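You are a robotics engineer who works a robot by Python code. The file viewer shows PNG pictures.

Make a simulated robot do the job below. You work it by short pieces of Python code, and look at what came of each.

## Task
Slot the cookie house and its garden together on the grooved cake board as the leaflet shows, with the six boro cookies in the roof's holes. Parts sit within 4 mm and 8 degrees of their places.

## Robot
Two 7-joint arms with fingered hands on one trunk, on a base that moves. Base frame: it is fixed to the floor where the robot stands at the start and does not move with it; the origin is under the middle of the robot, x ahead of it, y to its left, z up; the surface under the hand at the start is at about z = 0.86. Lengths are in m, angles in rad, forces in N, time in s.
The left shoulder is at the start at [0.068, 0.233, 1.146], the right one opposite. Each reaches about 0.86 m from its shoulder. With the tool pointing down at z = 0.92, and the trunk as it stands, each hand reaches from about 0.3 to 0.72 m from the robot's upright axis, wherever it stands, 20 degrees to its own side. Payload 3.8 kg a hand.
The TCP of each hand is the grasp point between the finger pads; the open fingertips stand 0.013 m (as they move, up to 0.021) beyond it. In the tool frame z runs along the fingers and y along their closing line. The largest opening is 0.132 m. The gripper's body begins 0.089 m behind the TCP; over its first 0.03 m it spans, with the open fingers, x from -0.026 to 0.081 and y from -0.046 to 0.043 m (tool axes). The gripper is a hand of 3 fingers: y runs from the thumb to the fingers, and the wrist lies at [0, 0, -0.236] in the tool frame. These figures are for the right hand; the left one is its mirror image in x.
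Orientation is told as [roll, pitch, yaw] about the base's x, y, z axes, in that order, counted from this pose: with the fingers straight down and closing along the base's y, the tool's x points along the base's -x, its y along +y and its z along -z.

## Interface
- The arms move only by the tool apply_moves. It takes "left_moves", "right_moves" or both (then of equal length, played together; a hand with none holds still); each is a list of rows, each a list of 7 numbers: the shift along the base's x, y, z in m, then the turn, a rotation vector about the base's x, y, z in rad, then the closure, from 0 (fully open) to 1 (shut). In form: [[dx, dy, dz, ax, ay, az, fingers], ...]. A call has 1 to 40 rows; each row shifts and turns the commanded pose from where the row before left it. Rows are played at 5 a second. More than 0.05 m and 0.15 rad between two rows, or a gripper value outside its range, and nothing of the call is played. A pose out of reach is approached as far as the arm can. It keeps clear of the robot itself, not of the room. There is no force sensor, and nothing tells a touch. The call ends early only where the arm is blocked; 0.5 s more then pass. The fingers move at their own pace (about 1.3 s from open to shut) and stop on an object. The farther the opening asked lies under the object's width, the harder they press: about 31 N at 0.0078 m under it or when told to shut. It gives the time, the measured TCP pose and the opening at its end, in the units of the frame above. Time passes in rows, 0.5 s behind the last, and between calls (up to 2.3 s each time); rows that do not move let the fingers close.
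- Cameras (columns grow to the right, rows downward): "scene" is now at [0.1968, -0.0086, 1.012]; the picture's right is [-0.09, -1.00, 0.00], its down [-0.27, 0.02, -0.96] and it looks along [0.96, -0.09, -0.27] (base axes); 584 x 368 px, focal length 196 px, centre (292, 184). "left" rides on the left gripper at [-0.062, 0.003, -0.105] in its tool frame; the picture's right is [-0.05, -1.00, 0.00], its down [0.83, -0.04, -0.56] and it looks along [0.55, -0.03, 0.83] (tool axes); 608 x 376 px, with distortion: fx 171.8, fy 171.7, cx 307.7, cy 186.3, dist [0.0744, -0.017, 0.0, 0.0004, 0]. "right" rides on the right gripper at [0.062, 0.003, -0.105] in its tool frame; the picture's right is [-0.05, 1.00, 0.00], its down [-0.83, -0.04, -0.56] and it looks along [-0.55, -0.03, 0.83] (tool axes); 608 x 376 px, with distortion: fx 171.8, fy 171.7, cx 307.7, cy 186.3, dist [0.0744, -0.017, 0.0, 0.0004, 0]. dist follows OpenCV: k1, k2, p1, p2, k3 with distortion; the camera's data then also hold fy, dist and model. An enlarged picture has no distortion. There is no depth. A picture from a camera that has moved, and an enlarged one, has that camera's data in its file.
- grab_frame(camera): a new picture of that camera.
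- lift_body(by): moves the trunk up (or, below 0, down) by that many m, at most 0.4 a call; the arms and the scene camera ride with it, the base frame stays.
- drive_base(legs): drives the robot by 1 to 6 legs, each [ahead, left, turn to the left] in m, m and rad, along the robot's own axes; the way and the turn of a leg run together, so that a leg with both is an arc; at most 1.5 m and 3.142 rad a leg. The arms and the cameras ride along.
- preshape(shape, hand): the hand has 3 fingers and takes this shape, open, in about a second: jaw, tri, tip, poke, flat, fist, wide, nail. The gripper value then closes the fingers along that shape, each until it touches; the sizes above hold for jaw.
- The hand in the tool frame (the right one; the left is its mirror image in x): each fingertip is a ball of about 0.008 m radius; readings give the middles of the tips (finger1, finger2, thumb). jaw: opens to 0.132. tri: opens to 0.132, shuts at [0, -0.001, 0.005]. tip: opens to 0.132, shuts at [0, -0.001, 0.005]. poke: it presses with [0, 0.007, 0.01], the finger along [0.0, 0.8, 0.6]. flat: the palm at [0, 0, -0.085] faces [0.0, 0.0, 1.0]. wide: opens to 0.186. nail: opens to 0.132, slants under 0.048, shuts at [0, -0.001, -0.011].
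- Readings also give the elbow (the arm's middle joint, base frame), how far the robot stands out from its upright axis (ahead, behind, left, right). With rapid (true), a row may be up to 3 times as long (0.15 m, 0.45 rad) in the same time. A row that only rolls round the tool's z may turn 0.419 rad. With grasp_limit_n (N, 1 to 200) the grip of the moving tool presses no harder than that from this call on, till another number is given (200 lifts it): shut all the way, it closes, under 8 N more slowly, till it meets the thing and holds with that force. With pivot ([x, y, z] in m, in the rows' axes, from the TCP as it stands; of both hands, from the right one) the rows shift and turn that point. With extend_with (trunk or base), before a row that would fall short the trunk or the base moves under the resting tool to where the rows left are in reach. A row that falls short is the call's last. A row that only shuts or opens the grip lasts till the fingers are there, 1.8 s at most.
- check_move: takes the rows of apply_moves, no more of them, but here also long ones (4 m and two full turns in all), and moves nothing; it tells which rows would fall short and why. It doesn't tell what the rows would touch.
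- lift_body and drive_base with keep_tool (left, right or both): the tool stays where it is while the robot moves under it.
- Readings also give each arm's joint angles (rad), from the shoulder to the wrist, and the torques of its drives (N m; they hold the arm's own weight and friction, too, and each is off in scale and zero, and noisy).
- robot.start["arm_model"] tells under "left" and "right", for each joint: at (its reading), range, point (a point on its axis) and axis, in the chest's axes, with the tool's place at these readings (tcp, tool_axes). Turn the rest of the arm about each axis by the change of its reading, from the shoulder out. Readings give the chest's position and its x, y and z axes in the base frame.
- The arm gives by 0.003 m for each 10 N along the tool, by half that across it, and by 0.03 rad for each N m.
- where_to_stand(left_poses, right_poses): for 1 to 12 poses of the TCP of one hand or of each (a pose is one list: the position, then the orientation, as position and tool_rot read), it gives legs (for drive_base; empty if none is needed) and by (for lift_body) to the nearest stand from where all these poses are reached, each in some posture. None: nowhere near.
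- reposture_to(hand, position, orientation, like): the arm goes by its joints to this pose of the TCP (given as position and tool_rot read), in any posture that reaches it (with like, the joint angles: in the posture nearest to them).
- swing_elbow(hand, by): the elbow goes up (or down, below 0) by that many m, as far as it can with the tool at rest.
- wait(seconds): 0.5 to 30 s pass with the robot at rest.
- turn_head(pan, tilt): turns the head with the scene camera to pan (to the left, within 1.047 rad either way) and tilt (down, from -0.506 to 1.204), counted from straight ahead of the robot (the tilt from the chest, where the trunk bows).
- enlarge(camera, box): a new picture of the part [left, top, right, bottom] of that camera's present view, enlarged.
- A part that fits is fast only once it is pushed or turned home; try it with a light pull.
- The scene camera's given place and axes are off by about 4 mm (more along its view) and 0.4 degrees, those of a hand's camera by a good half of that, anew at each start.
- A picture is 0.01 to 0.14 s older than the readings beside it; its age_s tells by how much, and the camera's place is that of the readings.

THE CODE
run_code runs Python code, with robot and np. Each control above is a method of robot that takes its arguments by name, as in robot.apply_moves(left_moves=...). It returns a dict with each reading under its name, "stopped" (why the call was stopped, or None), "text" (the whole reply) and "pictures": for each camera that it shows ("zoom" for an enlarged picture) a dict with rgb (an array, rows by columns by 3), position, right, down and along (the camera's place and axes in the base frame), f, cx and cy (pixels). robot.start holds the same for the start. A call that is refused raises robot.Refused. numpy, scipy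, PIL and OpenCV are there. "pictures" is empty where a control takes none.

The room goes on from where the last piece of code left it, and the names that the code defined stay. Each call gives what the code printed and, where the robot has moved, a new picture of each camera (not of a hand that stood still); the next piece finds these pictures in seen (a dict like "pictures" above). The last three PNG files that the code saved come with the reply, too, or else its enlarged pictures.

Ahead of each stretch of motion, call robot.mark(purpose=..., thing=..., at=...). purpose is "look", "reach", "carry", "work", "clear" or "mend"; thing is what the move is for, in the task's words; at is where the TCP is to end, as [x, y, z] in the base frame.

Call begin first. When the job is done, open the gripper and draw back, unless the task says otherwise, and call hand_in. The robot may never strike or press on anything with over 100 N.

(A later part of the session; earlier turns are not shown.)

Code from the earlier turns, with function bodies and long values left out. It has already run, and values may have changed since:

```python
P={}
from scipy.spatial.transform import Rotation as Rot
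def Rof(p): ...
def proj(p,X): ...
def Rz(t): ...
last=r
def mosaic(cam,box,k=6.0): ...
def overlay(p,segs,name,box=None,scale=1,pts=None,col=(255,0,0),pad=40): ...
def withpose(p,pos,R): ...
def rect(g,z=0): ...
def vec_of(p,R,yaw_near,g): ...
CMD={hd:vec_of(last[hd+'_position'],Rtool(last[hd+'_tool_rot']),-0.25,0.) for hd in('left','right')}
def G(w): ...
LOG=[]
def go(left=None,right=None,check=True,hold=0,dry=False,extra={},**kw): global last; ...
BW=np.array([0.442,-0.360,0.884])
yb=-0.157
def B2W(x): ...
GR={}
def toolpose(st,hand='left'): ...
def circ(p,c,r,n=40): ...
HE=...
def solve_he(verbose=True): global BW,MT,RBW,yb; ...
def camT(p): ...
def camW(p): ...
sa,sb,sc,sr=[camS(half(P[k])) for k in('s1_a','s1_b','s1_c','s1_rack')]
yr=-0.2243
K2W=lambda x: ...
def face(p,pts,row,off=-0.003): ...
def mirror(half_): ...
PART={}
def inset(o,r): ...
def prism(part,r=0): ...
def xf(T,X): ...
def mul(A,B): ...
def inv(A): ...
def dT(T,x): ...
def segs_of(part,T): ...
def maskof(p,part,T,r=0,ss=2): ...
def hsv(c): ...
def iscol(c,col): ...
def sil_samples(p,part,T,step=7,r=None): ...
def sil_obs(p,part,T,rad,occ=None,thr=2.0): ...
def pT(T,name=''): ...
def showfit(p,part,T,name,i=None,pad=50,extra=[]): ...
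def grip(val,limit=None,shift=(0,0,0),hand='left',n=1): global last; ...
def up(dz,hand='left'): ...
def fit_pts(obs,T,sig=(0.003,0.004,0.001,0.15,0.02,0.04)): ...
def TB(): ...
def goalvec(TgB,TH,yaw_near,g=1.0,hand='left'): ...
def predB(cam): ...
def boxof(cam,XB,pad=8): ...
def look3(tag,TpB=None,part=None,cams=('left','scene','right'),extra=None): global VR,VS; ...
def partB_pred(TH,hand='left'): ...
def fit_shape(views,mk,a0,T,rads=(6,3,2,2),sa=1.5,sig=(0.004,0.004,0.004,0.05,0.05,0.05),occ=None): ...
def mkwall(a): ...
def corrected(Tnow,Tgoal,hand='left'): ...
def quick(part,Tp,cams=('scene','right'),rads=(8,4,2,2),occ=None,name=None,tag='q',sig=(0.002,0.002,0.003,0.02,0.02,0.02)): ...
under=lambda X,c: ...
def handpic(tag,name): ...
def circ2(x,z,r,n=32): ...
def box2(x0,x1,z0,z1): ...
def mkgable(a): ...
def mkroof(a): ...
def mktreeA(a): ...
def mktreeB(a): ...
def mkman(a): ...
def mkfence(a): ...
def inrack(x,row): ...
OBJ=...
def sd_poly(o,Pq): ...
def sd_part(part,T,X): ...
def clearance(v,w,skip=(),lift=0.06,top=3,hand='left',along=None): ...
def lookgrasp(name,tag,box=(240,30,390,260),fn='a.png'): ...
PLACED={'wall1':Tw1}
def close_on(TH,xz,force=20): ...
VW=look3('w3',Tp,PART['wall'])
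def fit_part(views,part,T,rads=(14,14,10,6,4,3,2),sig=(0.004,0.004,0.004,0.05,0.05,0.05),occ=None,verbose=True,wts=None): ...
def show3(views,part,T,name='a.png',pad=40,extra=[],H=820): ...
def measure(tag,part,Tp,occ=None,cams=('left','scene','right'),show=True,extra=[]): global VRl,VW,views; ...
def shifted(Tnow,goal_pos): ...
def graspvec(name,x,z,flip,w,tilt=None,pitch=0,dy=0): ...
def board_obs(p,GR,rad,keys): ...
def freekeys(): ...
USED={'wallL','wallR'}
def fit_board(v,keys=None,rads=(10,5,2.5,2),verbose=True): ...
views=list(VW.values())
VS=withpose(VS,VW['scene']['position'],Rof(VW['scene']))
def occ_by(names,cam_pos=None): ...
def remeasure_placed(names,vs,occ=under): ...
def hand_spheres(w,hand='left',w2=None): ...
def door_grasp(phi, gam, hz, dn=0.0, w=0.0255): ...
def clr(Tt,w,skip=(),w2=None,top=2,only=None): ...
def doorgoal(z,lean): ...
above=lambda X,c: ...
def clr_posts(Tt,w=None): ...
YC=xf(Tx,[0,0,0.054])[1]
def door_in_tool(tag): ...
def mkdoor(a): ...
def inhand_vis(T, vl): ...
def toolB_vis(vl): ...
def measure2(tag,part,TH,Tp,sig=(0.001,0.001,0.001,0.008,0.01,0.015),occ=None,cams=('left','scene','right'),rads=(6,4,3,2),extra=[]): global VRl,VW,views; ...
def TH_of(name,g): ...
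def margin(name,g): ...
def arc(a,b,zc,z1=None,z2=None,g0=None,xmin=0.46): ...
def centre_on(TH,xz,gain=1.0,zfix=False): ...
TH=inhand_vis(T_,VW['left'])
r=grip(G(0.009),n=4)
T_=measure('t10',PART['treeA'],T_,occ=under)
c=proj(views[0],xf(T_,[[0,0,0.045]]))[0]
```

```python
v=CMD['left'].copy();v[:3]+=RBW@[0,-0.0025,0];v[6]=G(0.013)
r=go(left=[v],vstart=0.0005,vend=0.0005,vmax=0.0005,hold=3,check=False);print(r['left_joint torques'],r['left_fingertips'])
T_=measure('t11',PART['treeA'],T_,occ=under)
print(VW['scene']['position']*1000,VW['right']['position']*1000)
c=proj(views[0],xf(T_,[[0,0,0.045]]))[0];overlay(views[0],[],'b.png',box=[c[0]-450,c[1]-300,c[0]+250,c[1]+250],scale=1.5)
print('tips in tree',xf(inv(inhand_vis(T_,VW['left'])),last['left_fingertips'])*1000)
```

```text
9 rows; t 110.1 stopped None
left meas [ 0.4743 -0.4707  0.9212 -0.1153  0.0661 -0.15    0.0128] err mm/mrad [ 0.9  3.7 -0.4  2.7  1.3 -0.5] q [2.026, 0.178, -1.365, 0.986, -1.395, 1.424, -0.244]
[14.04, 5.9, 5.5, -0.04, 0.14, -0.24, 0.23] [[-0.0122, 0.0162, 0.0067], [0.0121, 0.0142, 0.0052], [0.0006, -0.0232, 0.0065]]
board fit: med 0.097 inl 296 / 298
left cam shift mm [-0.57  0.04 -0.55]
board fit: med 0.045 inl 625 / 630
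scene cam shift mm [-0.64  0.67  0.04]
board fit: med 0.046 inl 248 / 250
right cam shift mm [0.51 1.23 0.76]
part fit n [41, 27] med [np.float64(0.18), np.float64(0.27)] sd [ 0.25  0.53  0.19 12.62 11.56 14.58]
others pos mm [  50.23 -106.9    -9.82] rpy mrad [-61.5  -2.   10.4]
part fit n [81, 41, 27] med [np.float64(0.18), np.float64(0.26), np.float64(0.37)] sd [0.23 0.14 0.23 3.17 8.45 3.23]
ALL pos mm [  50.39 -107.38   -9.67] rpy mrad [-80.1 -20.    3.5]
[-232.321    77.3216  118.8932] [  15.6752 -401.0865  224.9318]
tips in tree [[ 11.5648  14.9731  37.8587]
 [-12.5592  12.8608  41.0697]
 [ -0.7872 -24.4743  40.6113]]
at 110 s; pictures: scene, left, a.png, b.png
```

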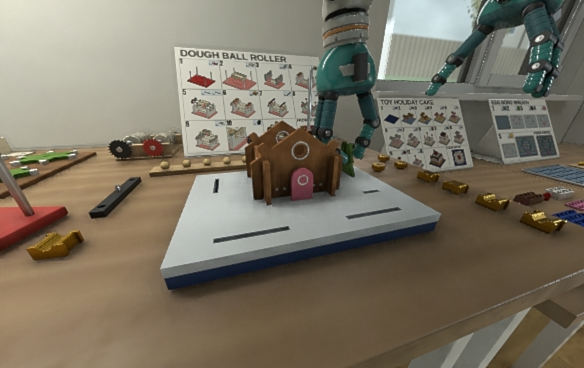

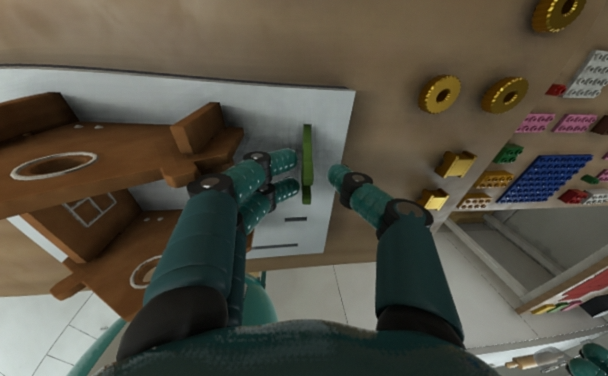

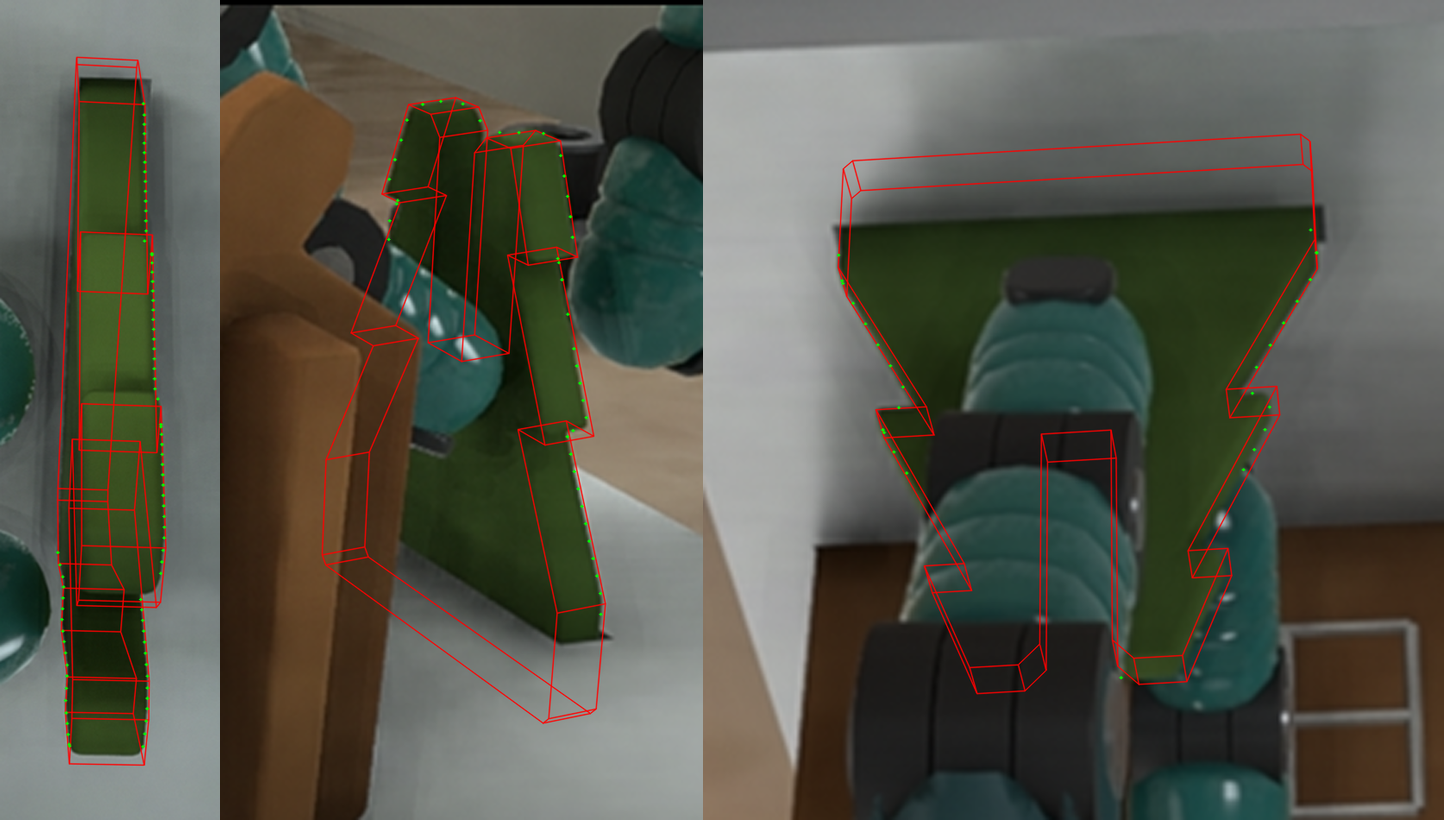

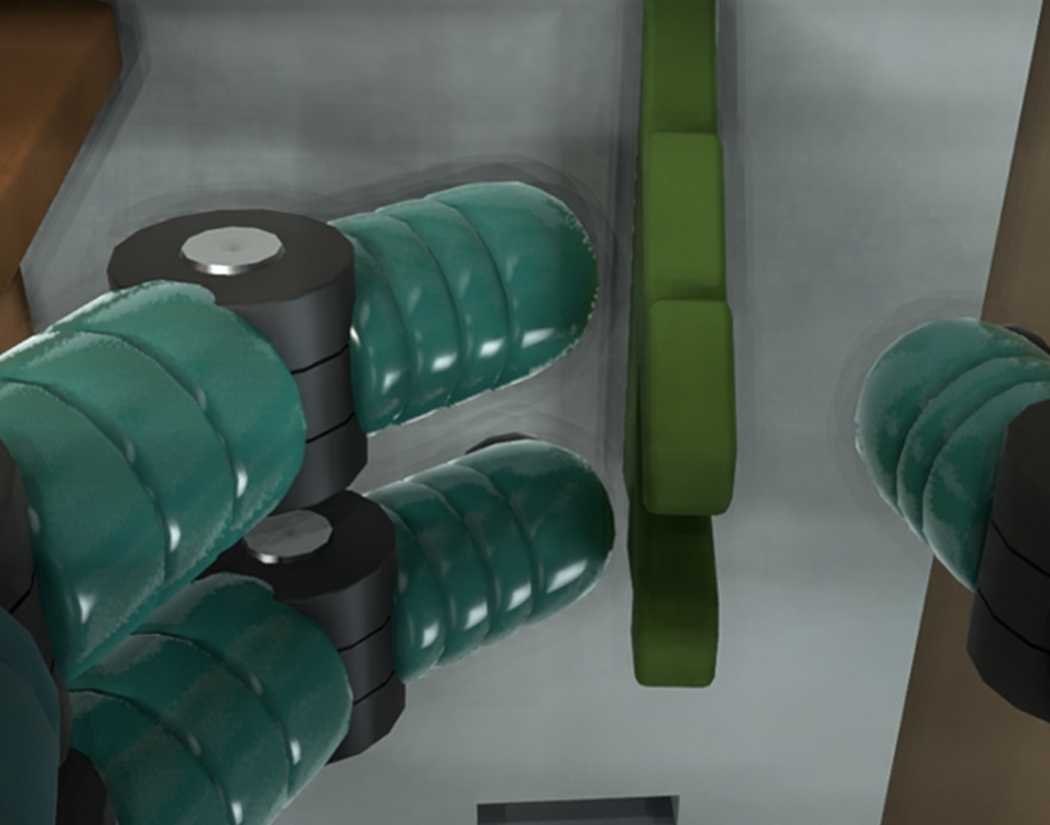

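```python
def camTf(v): return (np.array(v['position']),Rof(v).T)
def board_moved(v_old,v_new):
    global BW,RBW,yb,HE
    D=mul(camTf(v_old),inv(camTf(v_new)));pT(D,'board moved')
    D=(np.array([D[0][0],D[0][1],0]),Rz(Rot.from_matrix(D[1]).as_euler('xyz')[2]))
    BW,RBW=mul(TB(),D);yb=Rot.from_matrix(RBW).as_euler('xyz')[2];Di=inv(D)
    HE=[(hd,st,withpose(v,xf(Di,[v['position']])[0],Rof(v)@D[1]),w) if st['time_s']<last['time_s']-0.01 else (hd,st,v,w) for hd,st,v,w in HE]
    for n in PLACED: OBJ[n]=(OBJ[n][0],mul(TB(),PLACED[n]))
vo=fit_board(withpose(P['t9scene'],[-0.2316866,0.0765183,0.1188414],Rof(VS)),rads=(10,5,2.5,2))
HE=[h_ for h_ in HE if abs(h_[1]['time_s']-107.8)>0.05]
PLACED['treeA1']=T_;OBJ['treeA1']=('treeA',mul(TB(),T_));USED.add('treeR')
board_moved(vo,VW['scene']);print(BW,yb)
res=[]
for fl in(0,1):
  for tl in(-0.057,0.057,0.16,0.25,0.33):
    for pit in(0,0.25,-0.25,0.5,-0.5):
      for x,z in((0,30),(0,27),(3,28),(-3,28),(6,26),(-6,26),(9,23),(-9,23)):
        g=graspvec('treeA2',x,z,fl,0.012,tilt=tl,pitch=pit);m=margin('treeA2',g)
        if m.min()<3: continue
        c=clearance(g,0.012,skip=['treeA2'],top=2,lift=0.05);res.append((c[0][0],fl,tl,pit,x,z,c,m))
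for x in sorted(res,key=lambda t:-t[0])[:12]: print(x)
```

```text
board fit: med 0.045 inl 626 / 630
board moved pos mm [ 0.39 -1.37 -0.16] rpy mrad [ 0.8  0.2 -2.8]
[ 0.4415 -0.3609  0.8843] -0.16004226302787367
(-0.1, 0, 0.25, 0, 0, 30, [(-0.1, 'fence2'), (1.0, 'treeB2')], array([3.9, 3.9, 6. ]))
(-0.8, 0, 0.33, 0.25, 0, 30, [(-0.8, 'fence2'), (2.0, 'treeB2')], array([5.5, 4.4, 6.2]))
(-1.2, 0, 0.25, -0.5, -3, 28, [(-1.2, 'fence2'), (-0.1, 'treeB2')], array([4.4, 6.4, 8. ]))
(-1.3, 0, 0.25, 0.25, 0, 30, [(-1.3, 'treeB2'), (0.7, 'fence2')], array([5.7, 4.2, 6. ]))
(-1.4, 0, 0.25, -0.25, 0, 30, [(-1.4, 'fence2'), (-1.3, 'treeB2')], array([4.2, 5.7, 6. ]))
(-1.7, 0, 0.16, 0, 0, 30, [(-1.7, 'treeB2'), (2.8, 'fence2')], array([4. , 4. , 5.7]))
(-1.8, 0, 0.25, -0.5, 0, 30, [(-1.8, 'fence2'), (-0.2, 'treeB2')], array([6.6, 8. , 6. ]))
(-1.9, 0, 0.25, 0.5, -3, 28, [(-1.9, 'fence2'), (-1.1, 'treeB2')], array([11.6,  3.1,  8. ]))
(-2.0, 0, 0.25, 0.25, 0, 27, [(-2.0, 'treeB2'), (-1.1, 'fence2')], array([7.2, 4.3, 9. ]))
(-2.1, 0, 0.25, 0.5, 0, 30, [(-2.1, 'fence2'), (-0.4, 'treeB2')], array([8. , 6.6, 6. ]))
(-2.3, 0, 0.16, 0, 0, 27, [(-2.3, 'treeB2'), (0.5, 'fence2')], array([5.5, 5.5, 8.7]))
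(-2.3, 0, 0.25, 0, 0, 27, [(-2.3, 'fence2'), (0.6, 'treeB2')], array([5.4, 5.4, 9. ]))
at 110 s; pictures: none, as the robot has not moved
```

```python
l3=camW(P['l3'])
for n,vs in(('treeA2',[camW(P['d1']),sc]),):
    T=fit_part(vs,PART['treeA'],OBJ[n][1],rads=(8,5,3),occ=above,sig=(0.002,0.002,0.0004,0.002,0.002,0.004));pT(OBJ[n][1]);pT(T);show3(vs,PART['treeA'],T,H=600)
def width_grasp(phi,hz,w,gam=0.,side=1):
    T=door_grasp(np.radians(phi),np.radians(gam),hz,0,w);return (T[0]+[0,YC,0],T[1])
for phi in(5,15,25):
    THa=width_grasp(phi,0.0463,0.0245)
    Tr=mul(OBJ['treeA2'][1],inv(THa));vr=vec_of(*Tr,yr+np.pi/2,G(0.038));vb=goalvec((np.array([0.05,0.107,-0.01]),np.eye(3)),THa,yb+np.pi/2)
    print(phi,vr,clearance(vr,0.038,top=3),clr_posts(Tr),'|',clearance(vb,0.038,top=2),clearance(vb,0.012,top=2))
print(clearance(CMD['left'],0.016,top=3))
```

```text
part fit n [59, 32] med [np.float64(0.14), np.float64(0.37)] sd [0.38 0.2  0.34 2.62 3.12 4.33]
 pos mm [571.32 201.23 867.  ] rpy mrad [   0.     0.  -224.3]
 pos mm [572.87 201.84 866.89] rpy mrad [  -0.2    0.4 -223.7]
5 [0.5715 0.1947 0.9176 0.0903 0.0037 1.6401 0.7121] [(4.2, 'treeA2'), (4.6, 'fence2'), (18.3, 'man')] 92.0 | [(17.3, 'gable2'), (20.4, 'wall1')] [(23.4, 'wall1'), (24.5, 'gable2')]
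15 [ 0.5713  0.1941  0.9165  0.2605 -0.0349  1.6422  0.7121] [(3.8, 'fence2'), (4.2, 'treeA2'), (18.4, 'man')] 80.1 | [(10.5, 'gable2'), (14.8, 'wall1')] [(17.5, 'wall1'), (18.2, 'gable2')]
25 [ 0.5712  0.1936  0.9152  0.4307 -0.0732  1.6443  0.7121] [(0.1, 'fence2'), (4.2, 'treeA2'), (18.5, 'man')] 66.8 | [(5.4, 'gable2'), (7.7, 'wall1')] [(10.2, 'wall1'), (14.4, 'gable2')]
[(-0.5, 'treeA1'), (0.2, 'gable1'), (11.2, 'wall2')]
at 110 s; pictures: a.png
```

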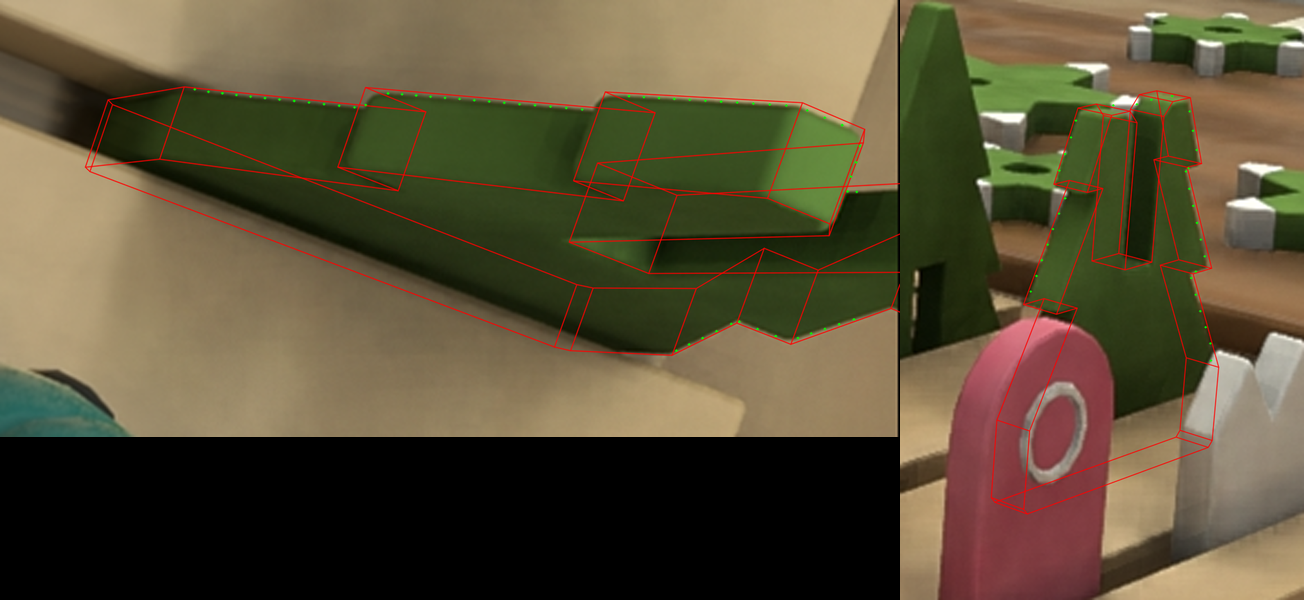

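```python
OBJ['treeA2']=('treeA',(np.array([0.5723,0.2014,0.8668]),Rz(yr)))
THa=width_grasp(9,0.0463,0.0245)
Tr=mul(OBJ['treeA2'][1],inv(THa));vr=vec_of(*Tr,yr+np.pi/2,G(0.038));v=vr.copy();v[2]+=0.022
robot.mark(purpose='reach',thing='second tree half with the slot on top',at=[float(x) for x in vr[:3]])
a=up(0.03);a[:3]+=RBW@[0,0.0005,0];a[6]=G(0.015)
wp=arc(a,v,1.045,1.02,1.02);wp[0][6]=G(0.02)
r=go(left=[a]+wp,vstart=0.003,vend=0.006,blend=[0.005,0.035,0.035,0.035,0.035])
def part_in_tool(name,tag,box,sig=(0.003,0.003,0.0004,0.002,0.002,0.004),fn='a.png',w=None):
    P[tag]=mosaic('left',list(box));k,T=OBJ[name];v_=camT(P[tag]);Tt=toolpose(last);T0=mul(inv(Tt),T)
    T1=fit_part([v_],PART[k],T0,sig=sig,rads=(12,10,6,3,2),occ=lambda X,c:xf(Tt,[X])[0][2]<0.8795)
    w_=last['left_width'];tips=np.array([[-0.0122,0.008+w_/2,0.0054],[0.0122,0.008+w_/2,0.0054],[0,-0.008-w_/2,0.0044]])+[0,YC,0]
    overlay(v_,segs_of(PART[k],T1)+[circ(v_,c,0.008) for c in tips],fn,box='auto',pad=60,scale=None,pts=fit_part.OB[0][2]);pT(mul(Tt,T1),'world');return T1
T1=part_in_tool('treeA2','t12',(230,110,390,250))
```

```text
22 rows; t 115.0 stopped None
left meas [ 0.5745  0.1972  0.9385  0.1581 -0.01    1.6393  0.0354] err mm/mrad [ 2.1  2.6 -0.5 -0.3  1.8 -1.6] q [1.698, 1.822, -1.468, 1.833, -1.477, 1.463, 0.716]
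part fit n [67] med [np.float64(0.17)] sd [0.11 0.24 0.57 3.98 2.06 4.18]
world pos mm [573.51 202.28 867.99] rpy mrad [  -4.    -0.3 -224. ]
at 115 s; pictures: scene, left, a.png
```

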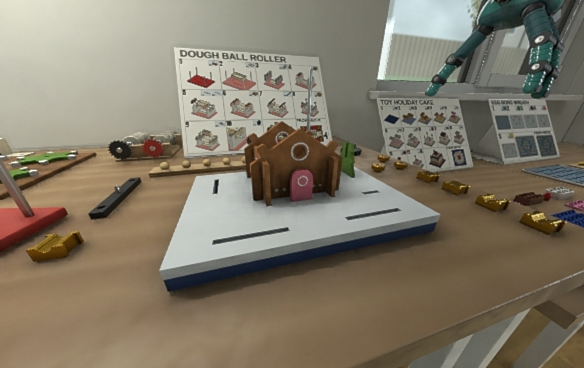

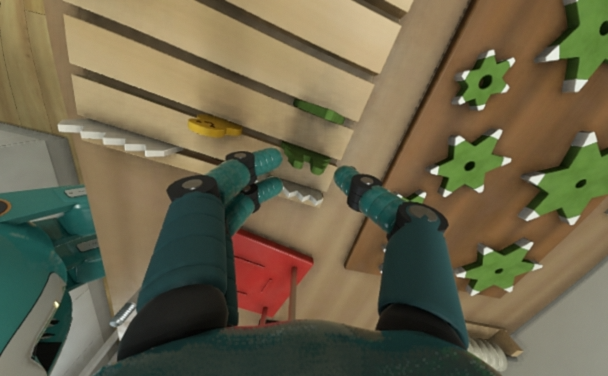

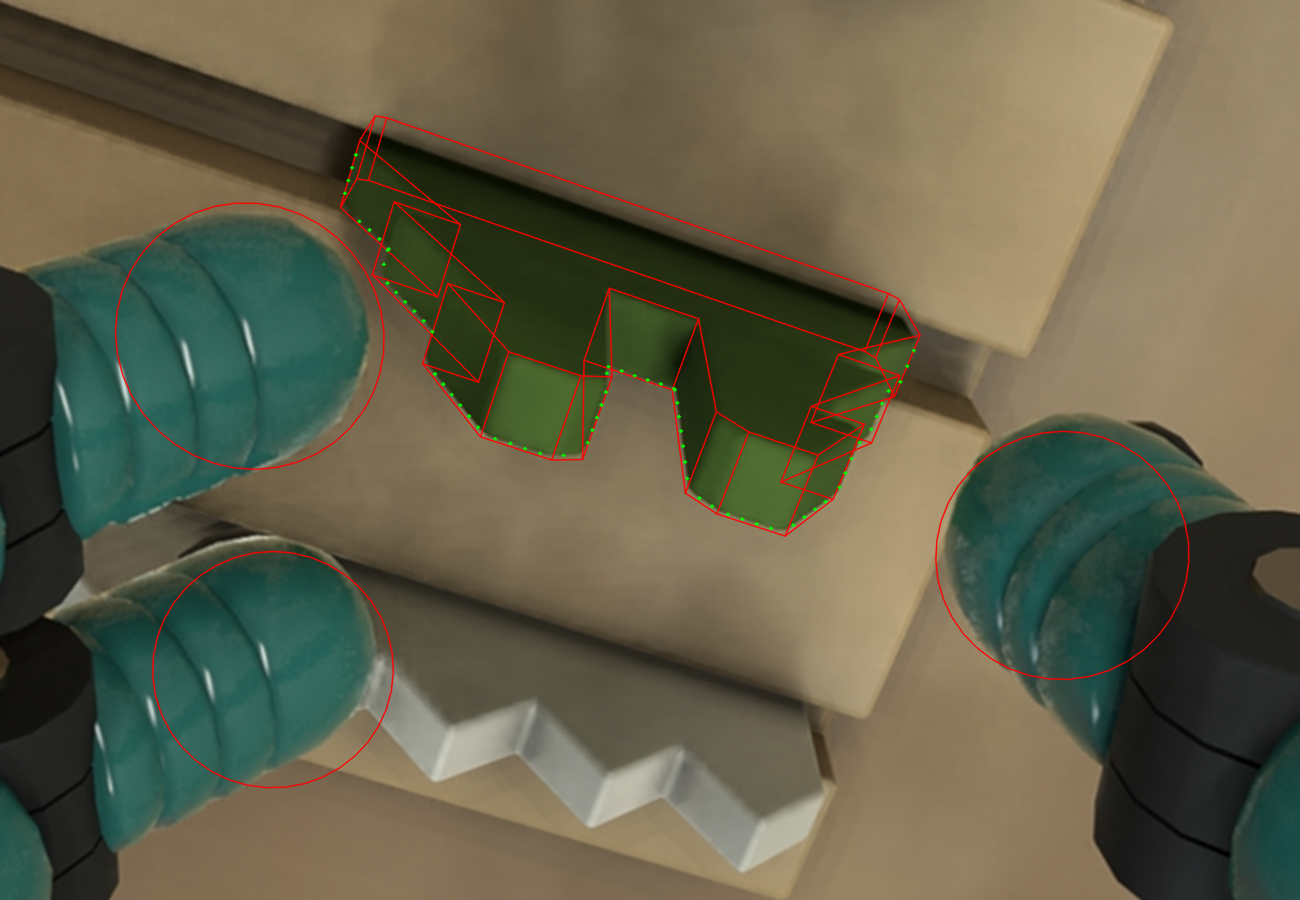

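```python
def approach(T1,THw,ref):
    d=xf(T1,[ref])[0]-xf(THw,[ref])[0];v=CMD['left'].copy();v[:3]+=toolpose(last)[1]@d;return v
v=approach(T1,THa,[0,0,0.046]);print((v-CMD['left'])*1000)
v[:2]=CMD['left'][:2]+0.75*(v[:2]-CMD['left'][:2])
OBJ['treeA2']=('treeA',(np.array([0.5730,0.2019,0.8673]),Rz(yr)))
r=go(left=[v],vstart=0.004,vend=0.004,vmax=0.008)
T1=part_in_tool('treeA2','t13',(230,110,390,250))
cl=np.array([[-0.0122,0.008+0.01225,0.0054],[0,-0.008-0.01225,0.0044]])+[0,YC,0];print('closed tips in tree frame',xf(inv(T1),cl)*1000)
```

```text
[ -0.8611  -1.5363 -20.3318   0.       0.       0.       0.    ]
3 rows; t 116.1 stopped None
left meas [ 0.5727  0.1942  0.9179  0.1581 -0.01    1.6393  0.0354] err mm/mrad [ 0.9  0.8 -0.7 -0.3  1.8 -1.6] q [1.66, 1.81, -1.484, 1.843, -1.496, 1.408, 0.731]
part fit n [80] med [np.float64(0.24)] sd [0.11 0.28 0.42 4.73 1.97 3.91]
world pos mm [572.79 200.44 867.75] rpy mrad [  -4.2   -0.6 -224.4]
closed tips in tree frame [[-21.4447   0.3344  46.3249]
 [ 20.8646   0.277   46.2204]]
at 116 s; pictures: scene, left, a.png
```

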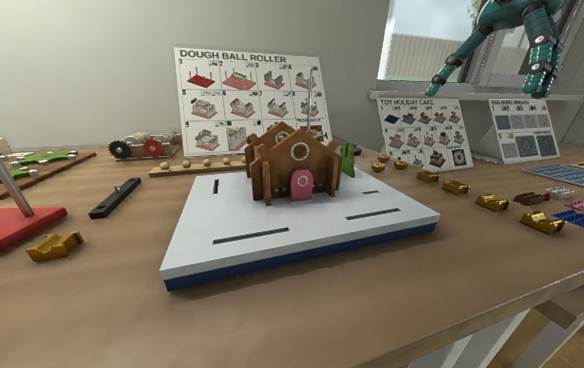

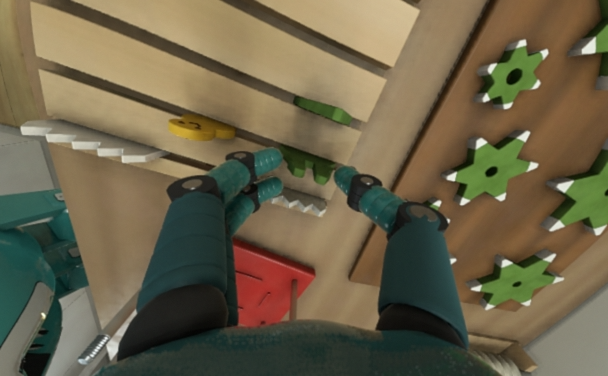

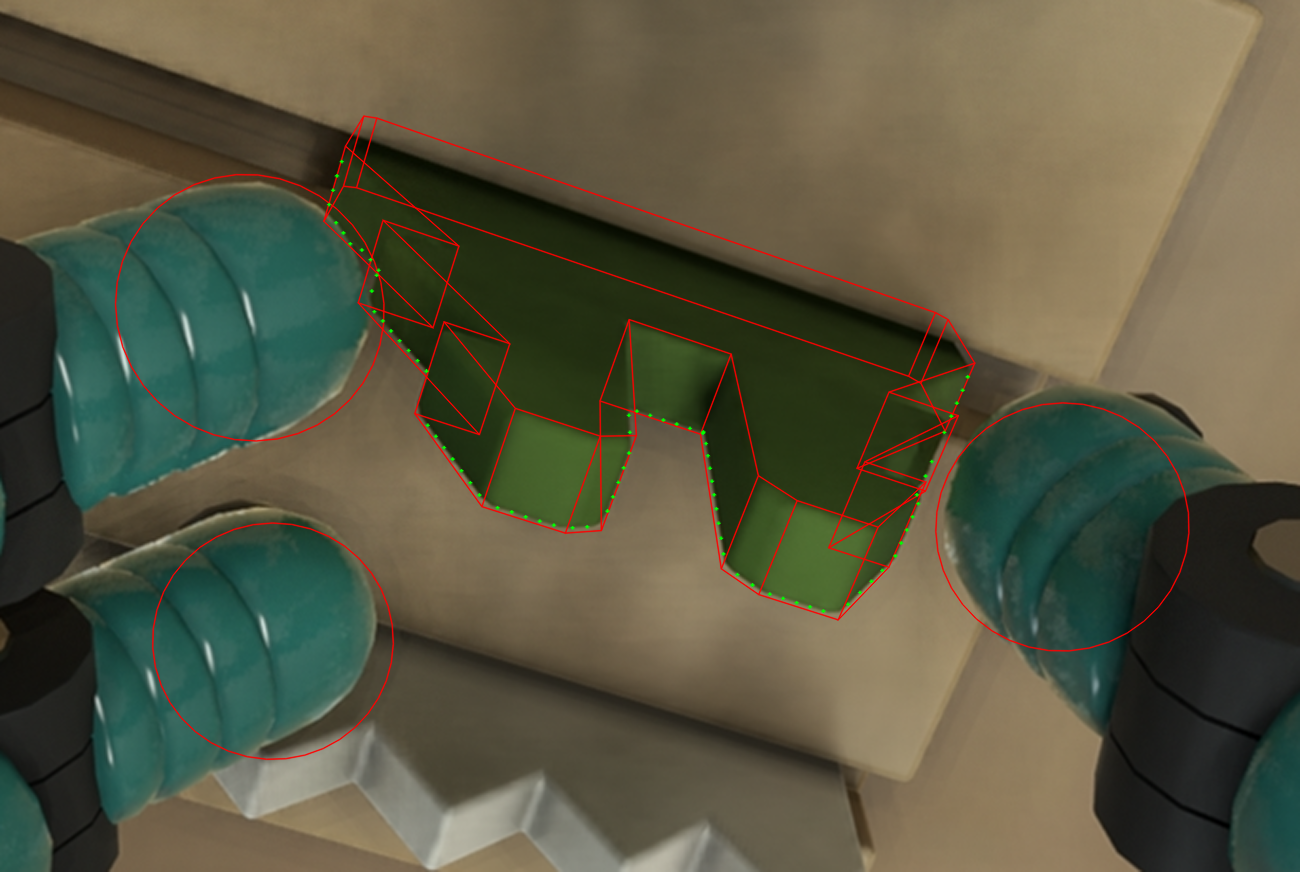

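```python
r=grip(G(0.022),12,n=2)
robot.mark(purpose='carry',thing='second tree half with the slot on top',at=[float(x) for x in B2W([0.05,0.107,0.04])])
r=go(left=[up(0.022)],vstart=0.003,vend=0.008,vmax=0.01);print(r['left_fingertips'])
P['t14']=mosaic('left',[230,110,390,250]);v_=camT(P['t14'])
TH=fit_part([v_],PART['treeA'],T1,sig=(0.002,0.002,0.001,0.1,0.03,0.05),rads=(14,10,6,3,2));pT(T1);pT(TH)
print(xf(inv(TH),np.array(r['left_fingertips']))*1000)
showfit(v_,PART['treeA'],TH,'a.png',0,pad=150)
```

```text
t 117.4 stopped None
left meas [ 0.573   0.1942  0.9182  0.1581 -0.01    1.6393  0.0233] err mm/mrad [ 1.2  0.8 -0.4 -0.3  1.8 -1.6] q [1.66, 1.81, -1.484, 1.841, -1.496, 1.408, 0.731]
[[-0.011, 0.0211, 0.0057], [0.0115, 0.0131, 0.0038], [-0.0001, -0.019, 0.0032]]
3 rows; t 118.5 stopped None
left meas [ 0.5724  0.195   0.9397  0.1581 -0.01    1.6393  0.0224] err mm/mrad [ 0.6  1.6 -0.9 -0.3  1.8 -1.6] q [1.686, 1.824, -1.45, 1.838, -1.475, 1.466, 0.719]
[[-0.011, 0.0211, 0.0057], [0.0115, 0.0131, 0.0038], [0.0001, -0.0188, 0.004]]
part fit n [106] med [np.float64(0.1)] sd [0.16 0.13 0.57 2.01 3.56 2.57]
 pos mm [ 1.7   0.53 50.51] rpy mrad [ 2981.     25.9 -1279.9]
 pos mm [ 1.69  1.5  50.25] rpy mrad [ 2993.4    56.2 -1259.3]
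[[-20.0094  -0.751   46.1372]
 [ -5.4154 -19.6689  44.4077]
 [ 21.4027   0.9845  45.762 ]]
at 118 s; pictures: scene, left, a.png
```

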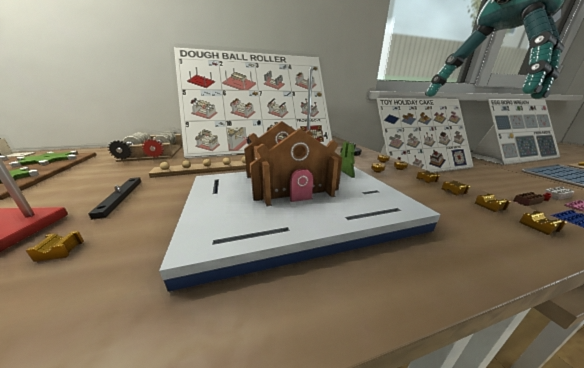

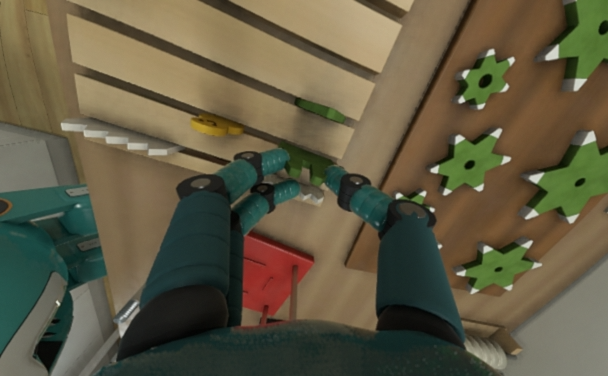

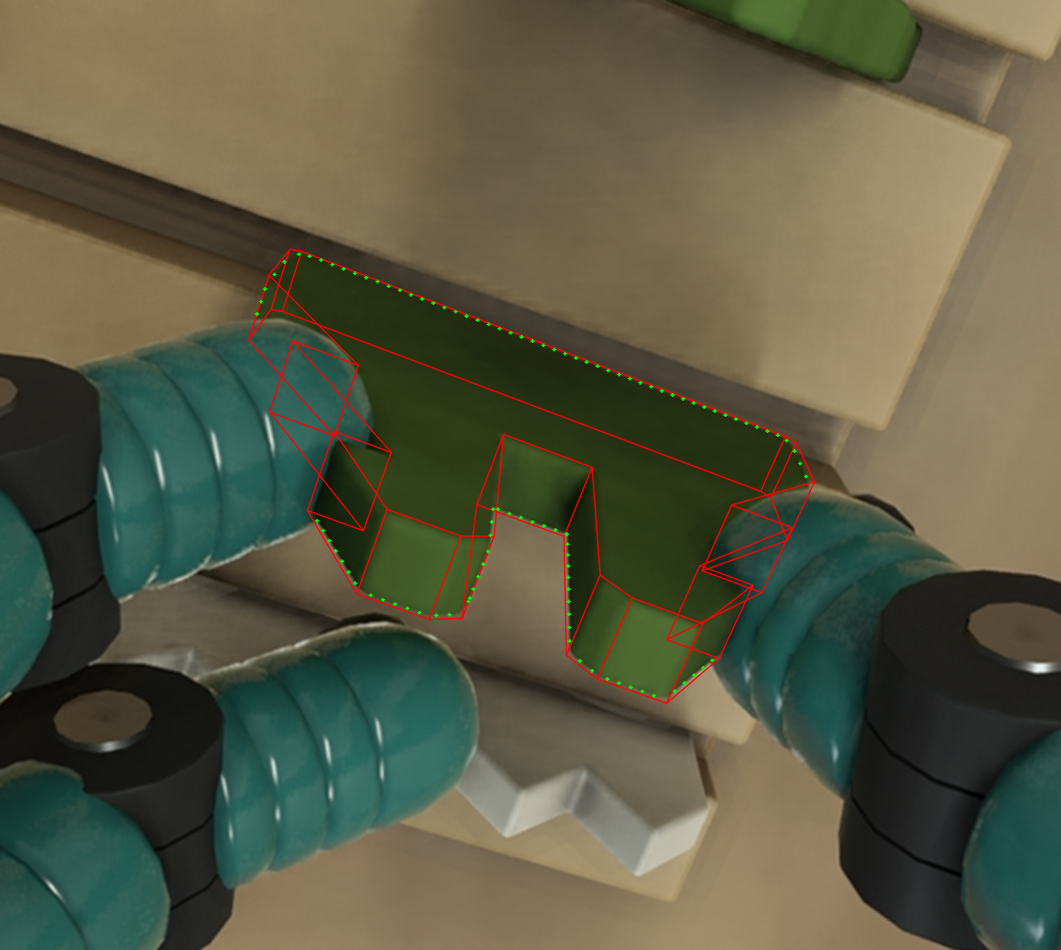

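```python
del OBJ['treeA2']
Tg=(np.array([0.050,0.107,0.006]),np.eye(3))
v=goalvec(Tg,TH,yb+np.pi/2,g=CMD['left'][6]);print(v,clearance(v,0.024,lift=0.1))
r=go(left=arc(CMD['left'],v,1.06,1.04,1.02),vstart=0.008,vend=0.005,blend=0.04)
Tp=partB_pred(TH);pT(Tp)
T_=measure2('t15',PART['treeA'],TH,Tp,sig=(0.003,0.003,0.002,0.08,0.05,0.05),rads=(12,8,6,4,3,2),cams=('left','scene'),extra=[rect(GR['treeL'])])
```

```text
[ 0.5108 -0.2691  0.9402  0.1551  0.0322  1.7264  0.8333] [(25.2, 'wall1'), (28.1, 'gable2'), (29.7, 'gable1')]
17 rows; t 122.4 stopped None
left meas [ 0.5104 -0.2684  0.9388  0.1598  0.0332  1.7207  0.023 ] err mm/mrad [-0.4  0.7 -1.4  4.7  1.  -5.6] q [2.016, 0.656, -1.464, 1.532, -1.351, 1.613, 1.693]
 pos mm [ 49.44 107.86   4.66] rpy mrad [ 4.2  2.6 -5.6]
board fit: med 0.135 inl 360 / 474
left cam shift mm [ 0.05 -0.18  0.15]
board fit: med 0.055 inl 604 / 606
scene cam shift mm [ 0.35 -0.68  1.41]
by hand pos mm [ 49.79 107.6    4.85] rpy mrad [ 3.6  0.9 -5.2]
part fit n [105, 42] med [np.float64(0.6), np.float64(0.32)] sd [0.28 0.09 0.41 3.6  5.66 4.  ]
ALL pos mm [ 50.04 108.04   3.52] rpy mrad [14.8 20.2  7.1]
at 122 s; pictures: scene, left, a.png
```

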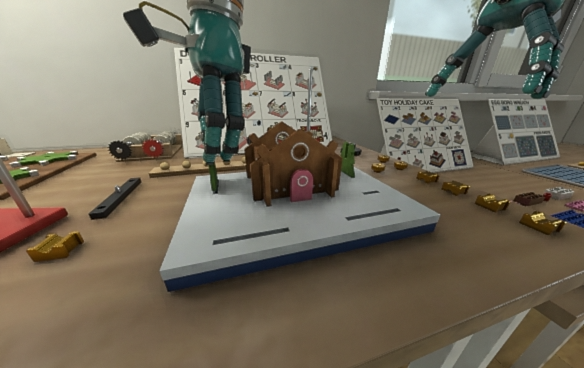

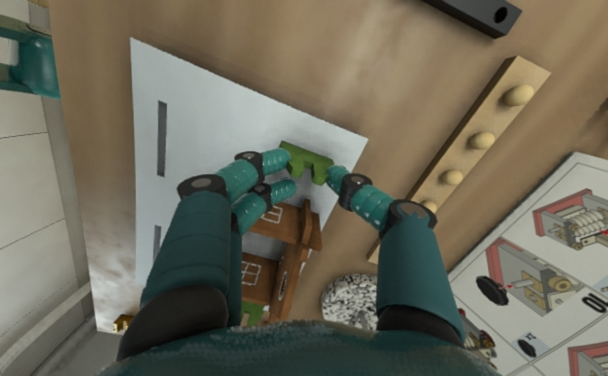

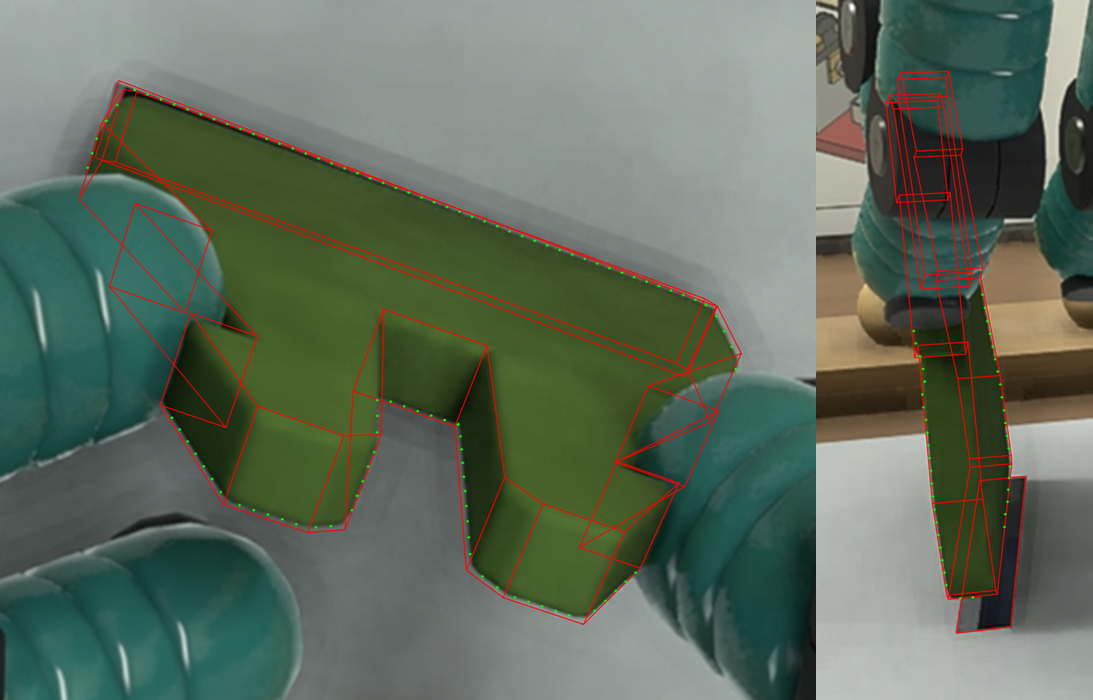

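```python
USED.add('treeL');HE.pop()
vl=fit_board(VW['left'],rads=(4,2.5,2));print((vl['position']-VW['left']['position'])*1000);VW['left']=vl;views=list(VW.values())
T0=mul(toolB_vis(vl),TH);pT(T0)
for rads in((3,2,2),(5,3,2)):
    T_=fit_part(views,PART['treeA'],T0,rads=rads,sig=(0.001,0.001,0.001,0.02,0.02,0.02));pT(T_)
pT(fit_part(views[1:],PART['treeA'],T0,rads=(6,4,3,2),sig=(0.0003,0.001,0.001,0.02,0.005,0.01)))
T_=fit_part(views,PART['treeA'],T0,rads=(3,2,2),sig=(0.001,0.001,0.001,0.02,0.02,0.02));show3(views,PART['treeA'],T_,extra=[rect(GR['treeL'])])
overlay(vl,[rect(GR[k]) for k in GR],'b.png',scale=None)
```

```text
board fit: med 0.133 inl 360 / 472
[-0.0118  0.0012  0.0029]
 pos mm [ 49.79 107.6    4.86] rpy mrad [ 3.6  0.8 -5.2]
part fit n [105, 40] med [np.float64(0.38), np.float64(0.32)] sd [0.24 0.08 0.33 2.97 4.94 3.25]
 pos mm [ 50.03 108.01   3.98] rpy mrad [11.3 19.6  8.7]
part fit n [103, 43] med [np.float64(0.62), np.float64(0.32)] sd [0.28 0.09 0.4  3.56 5.62 3.9 ]
 pos mm [ 50.03 108.04   3.51] rpy mrad [14.9 20.2  7.3]
part fit n [42] med [np.float64(0.09)] sd [ 0.45  0.13  0.72  6.54 28.36  2.89]
 pos mm [ 49.78 108.07   3.25] rpy mrad [15.1 29.   9.8]
part fit n [105, 40] med [np.float64(0.38), np.float64(0.32)] sd [0.24 0.08 0.33 2.97 4.94 3.25]
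at 122 s; pictures: a.png, b.png
```

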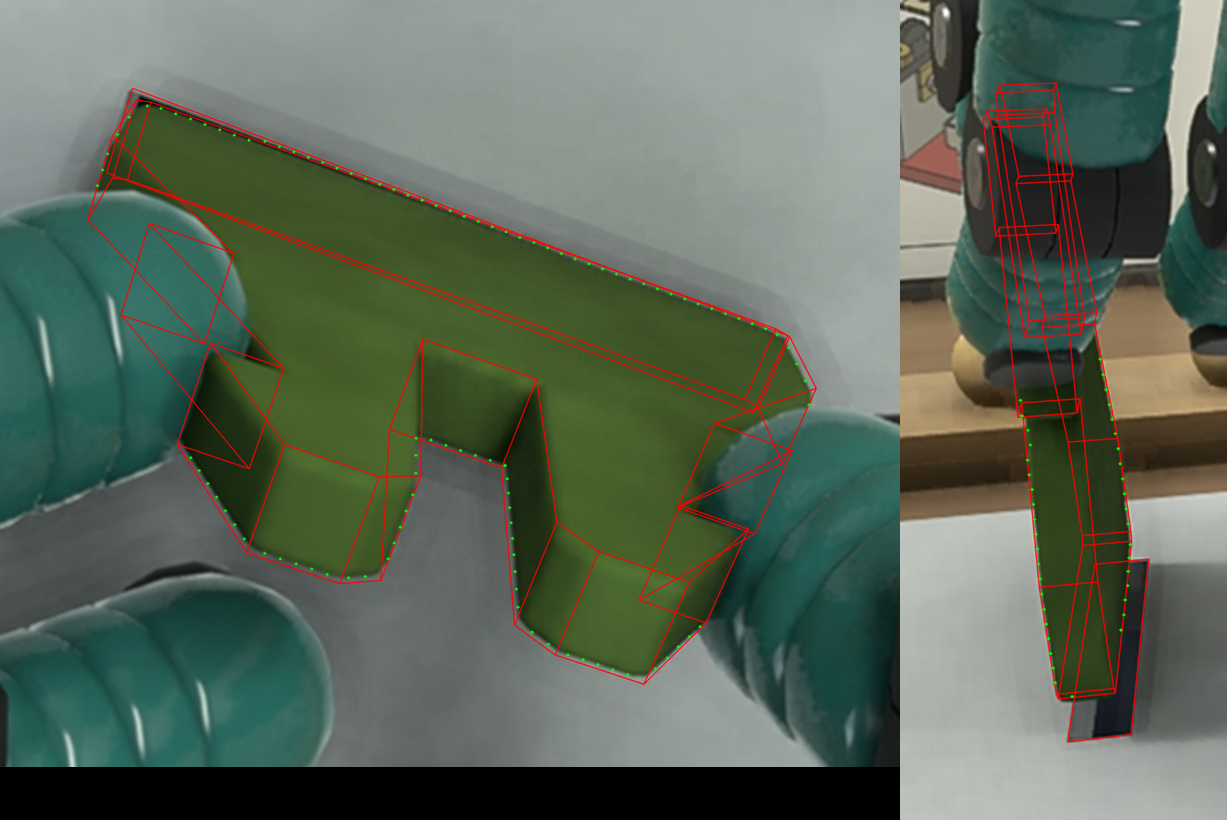

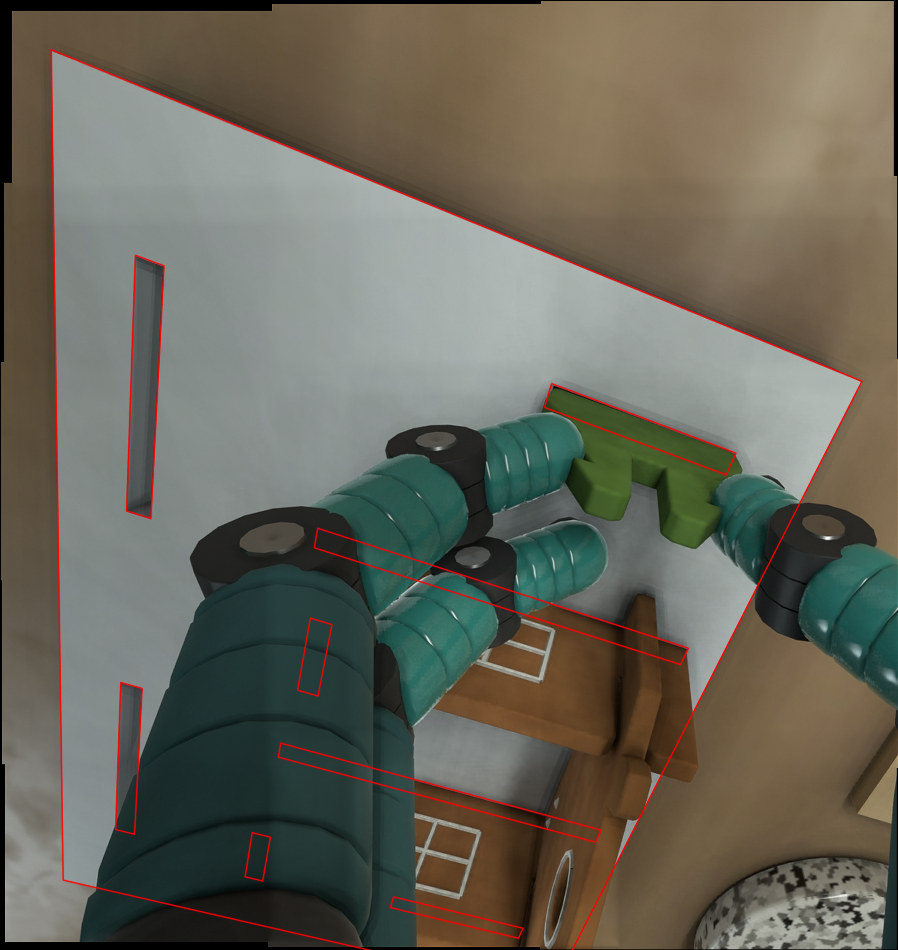

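```python
T_=(np.array([0.05003,0.10804,0.0036]),Rot.from_euler('xyz',[0.014,0.020,0.008]).as_matrix());TH=inhand_vis(T_,vl)
Tg=(np.array([0.050,0.1071,0.0018]),np.eye(3))
r=go(left=[corrected(T_,Tg)],vstart=0.002,vend=0.002,vmax=0.003)
T_=measure2('t16',PART['treeA'],TH,Tg,rads=(4,3,2),cams=('left','scene'),extra=[rect(GR['treeL'])])
```

```text
1 rows; t 123.1 stopped None
left meas [ 0.5105 -0.2687  0.938   0.1368  0.0117  1.7214  0.0224] err mm/mrad [ 0.9  0.4 -0.5 -1.5 -1.8  1.8] q [2.016, 0.672, -1.461, 1.567, -1.368, 1.59, 1.716]
board fit: med 0.117 inl 352 / 463
left cam shift mm [-1.01 -1.14  1.03]
board fit: med 0.056 inl 592 / 593
scene cam shift mm [-0.09 -0.09  0.04]
by hand pos mm [ 49.99 106.24   3.36] rpy mrad [-2.9 -2.   7.8]
part fit n [62, 38] med [np.float64(0.41), np.float64(0.18)] sd [0.38 0.09 0.37 3.69 7.27 2.98]
ALL pos mm [ 50.18 106.29   3.3 ] rpy mrad [-3.7 -7.3  9.9]
at 123 s; pictures: scene, a.png
```

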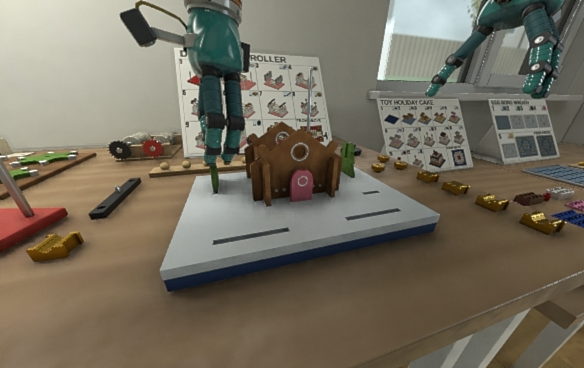

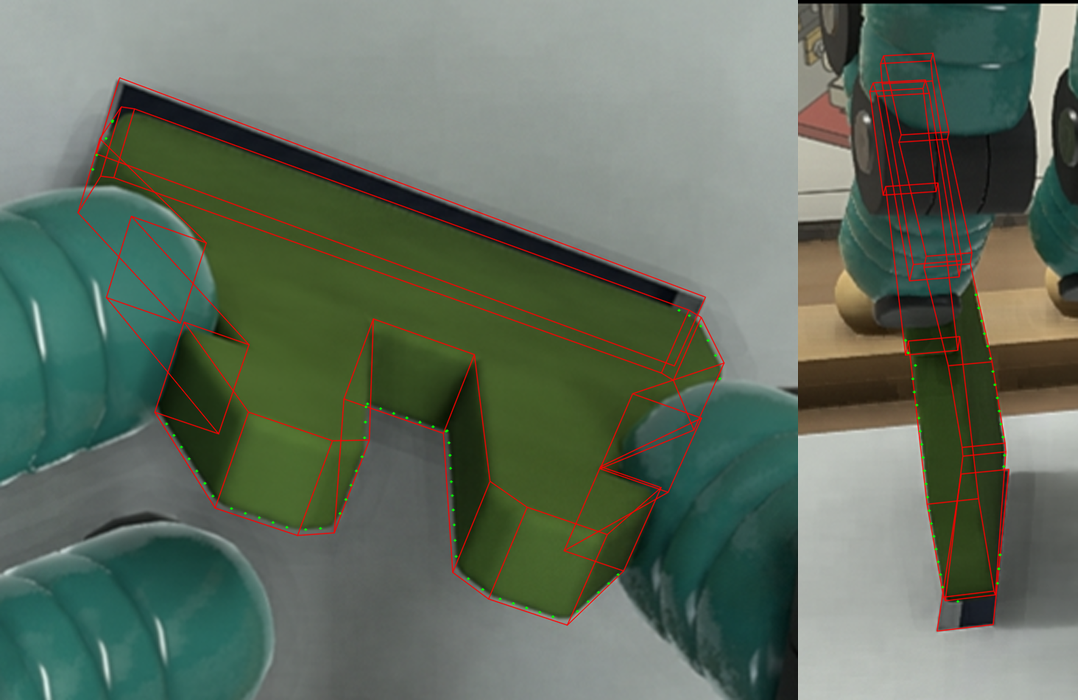

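```python
Tg=(np.array([0.0501,0.10675,0.0012]),Rot.from_euler('xyz',[-0.003,-0.004,0.003]).as_matrix())
r=go(left=[corrected(T_,Tg)],vstart=0.002,vend=0.002,vmax=0.003)
T_=measure2('t17',PART['treeA'],TH,Tg,rads=(4,3,2),cams=('left','scene'),extra=[rect(GR['treeL'])])
```

```text
1 rows; t 123.8 stopped None
left meas [ 0.5096 -0.2658  0.9354  0.1397  0.0122  1.7144  0.0223] err mm/mrad [-0.1  3.  -1.   0.1 -3.5  2. ] q [2.012, 0.674, -1.463, 1.571, -1.374, 1.587, 1.707]
board fit: med 0.146 inl 262 / 360
left cam shift mm [ 0.84 -2.21  1.37]
board fit: med 0.051 inl 593 / 594
scene cam shift mm [ 0.1   0.03 -0.03]
by hand pos mm [ 50.65 107.61   1.24] rpy mrad [-2.8 -1.9 -0.7]
part fit n [103, 42] med [np.float64(0.3), np.float64(0.08)] sd [0.43 0.06 0.3  2.58 8.   2.42]
ALL pos mm [ 51.02 107.64   0.69] rpy mrad [ 0.1 -0.5  0.5]
at 124 s; pictures: scene, a.png
```

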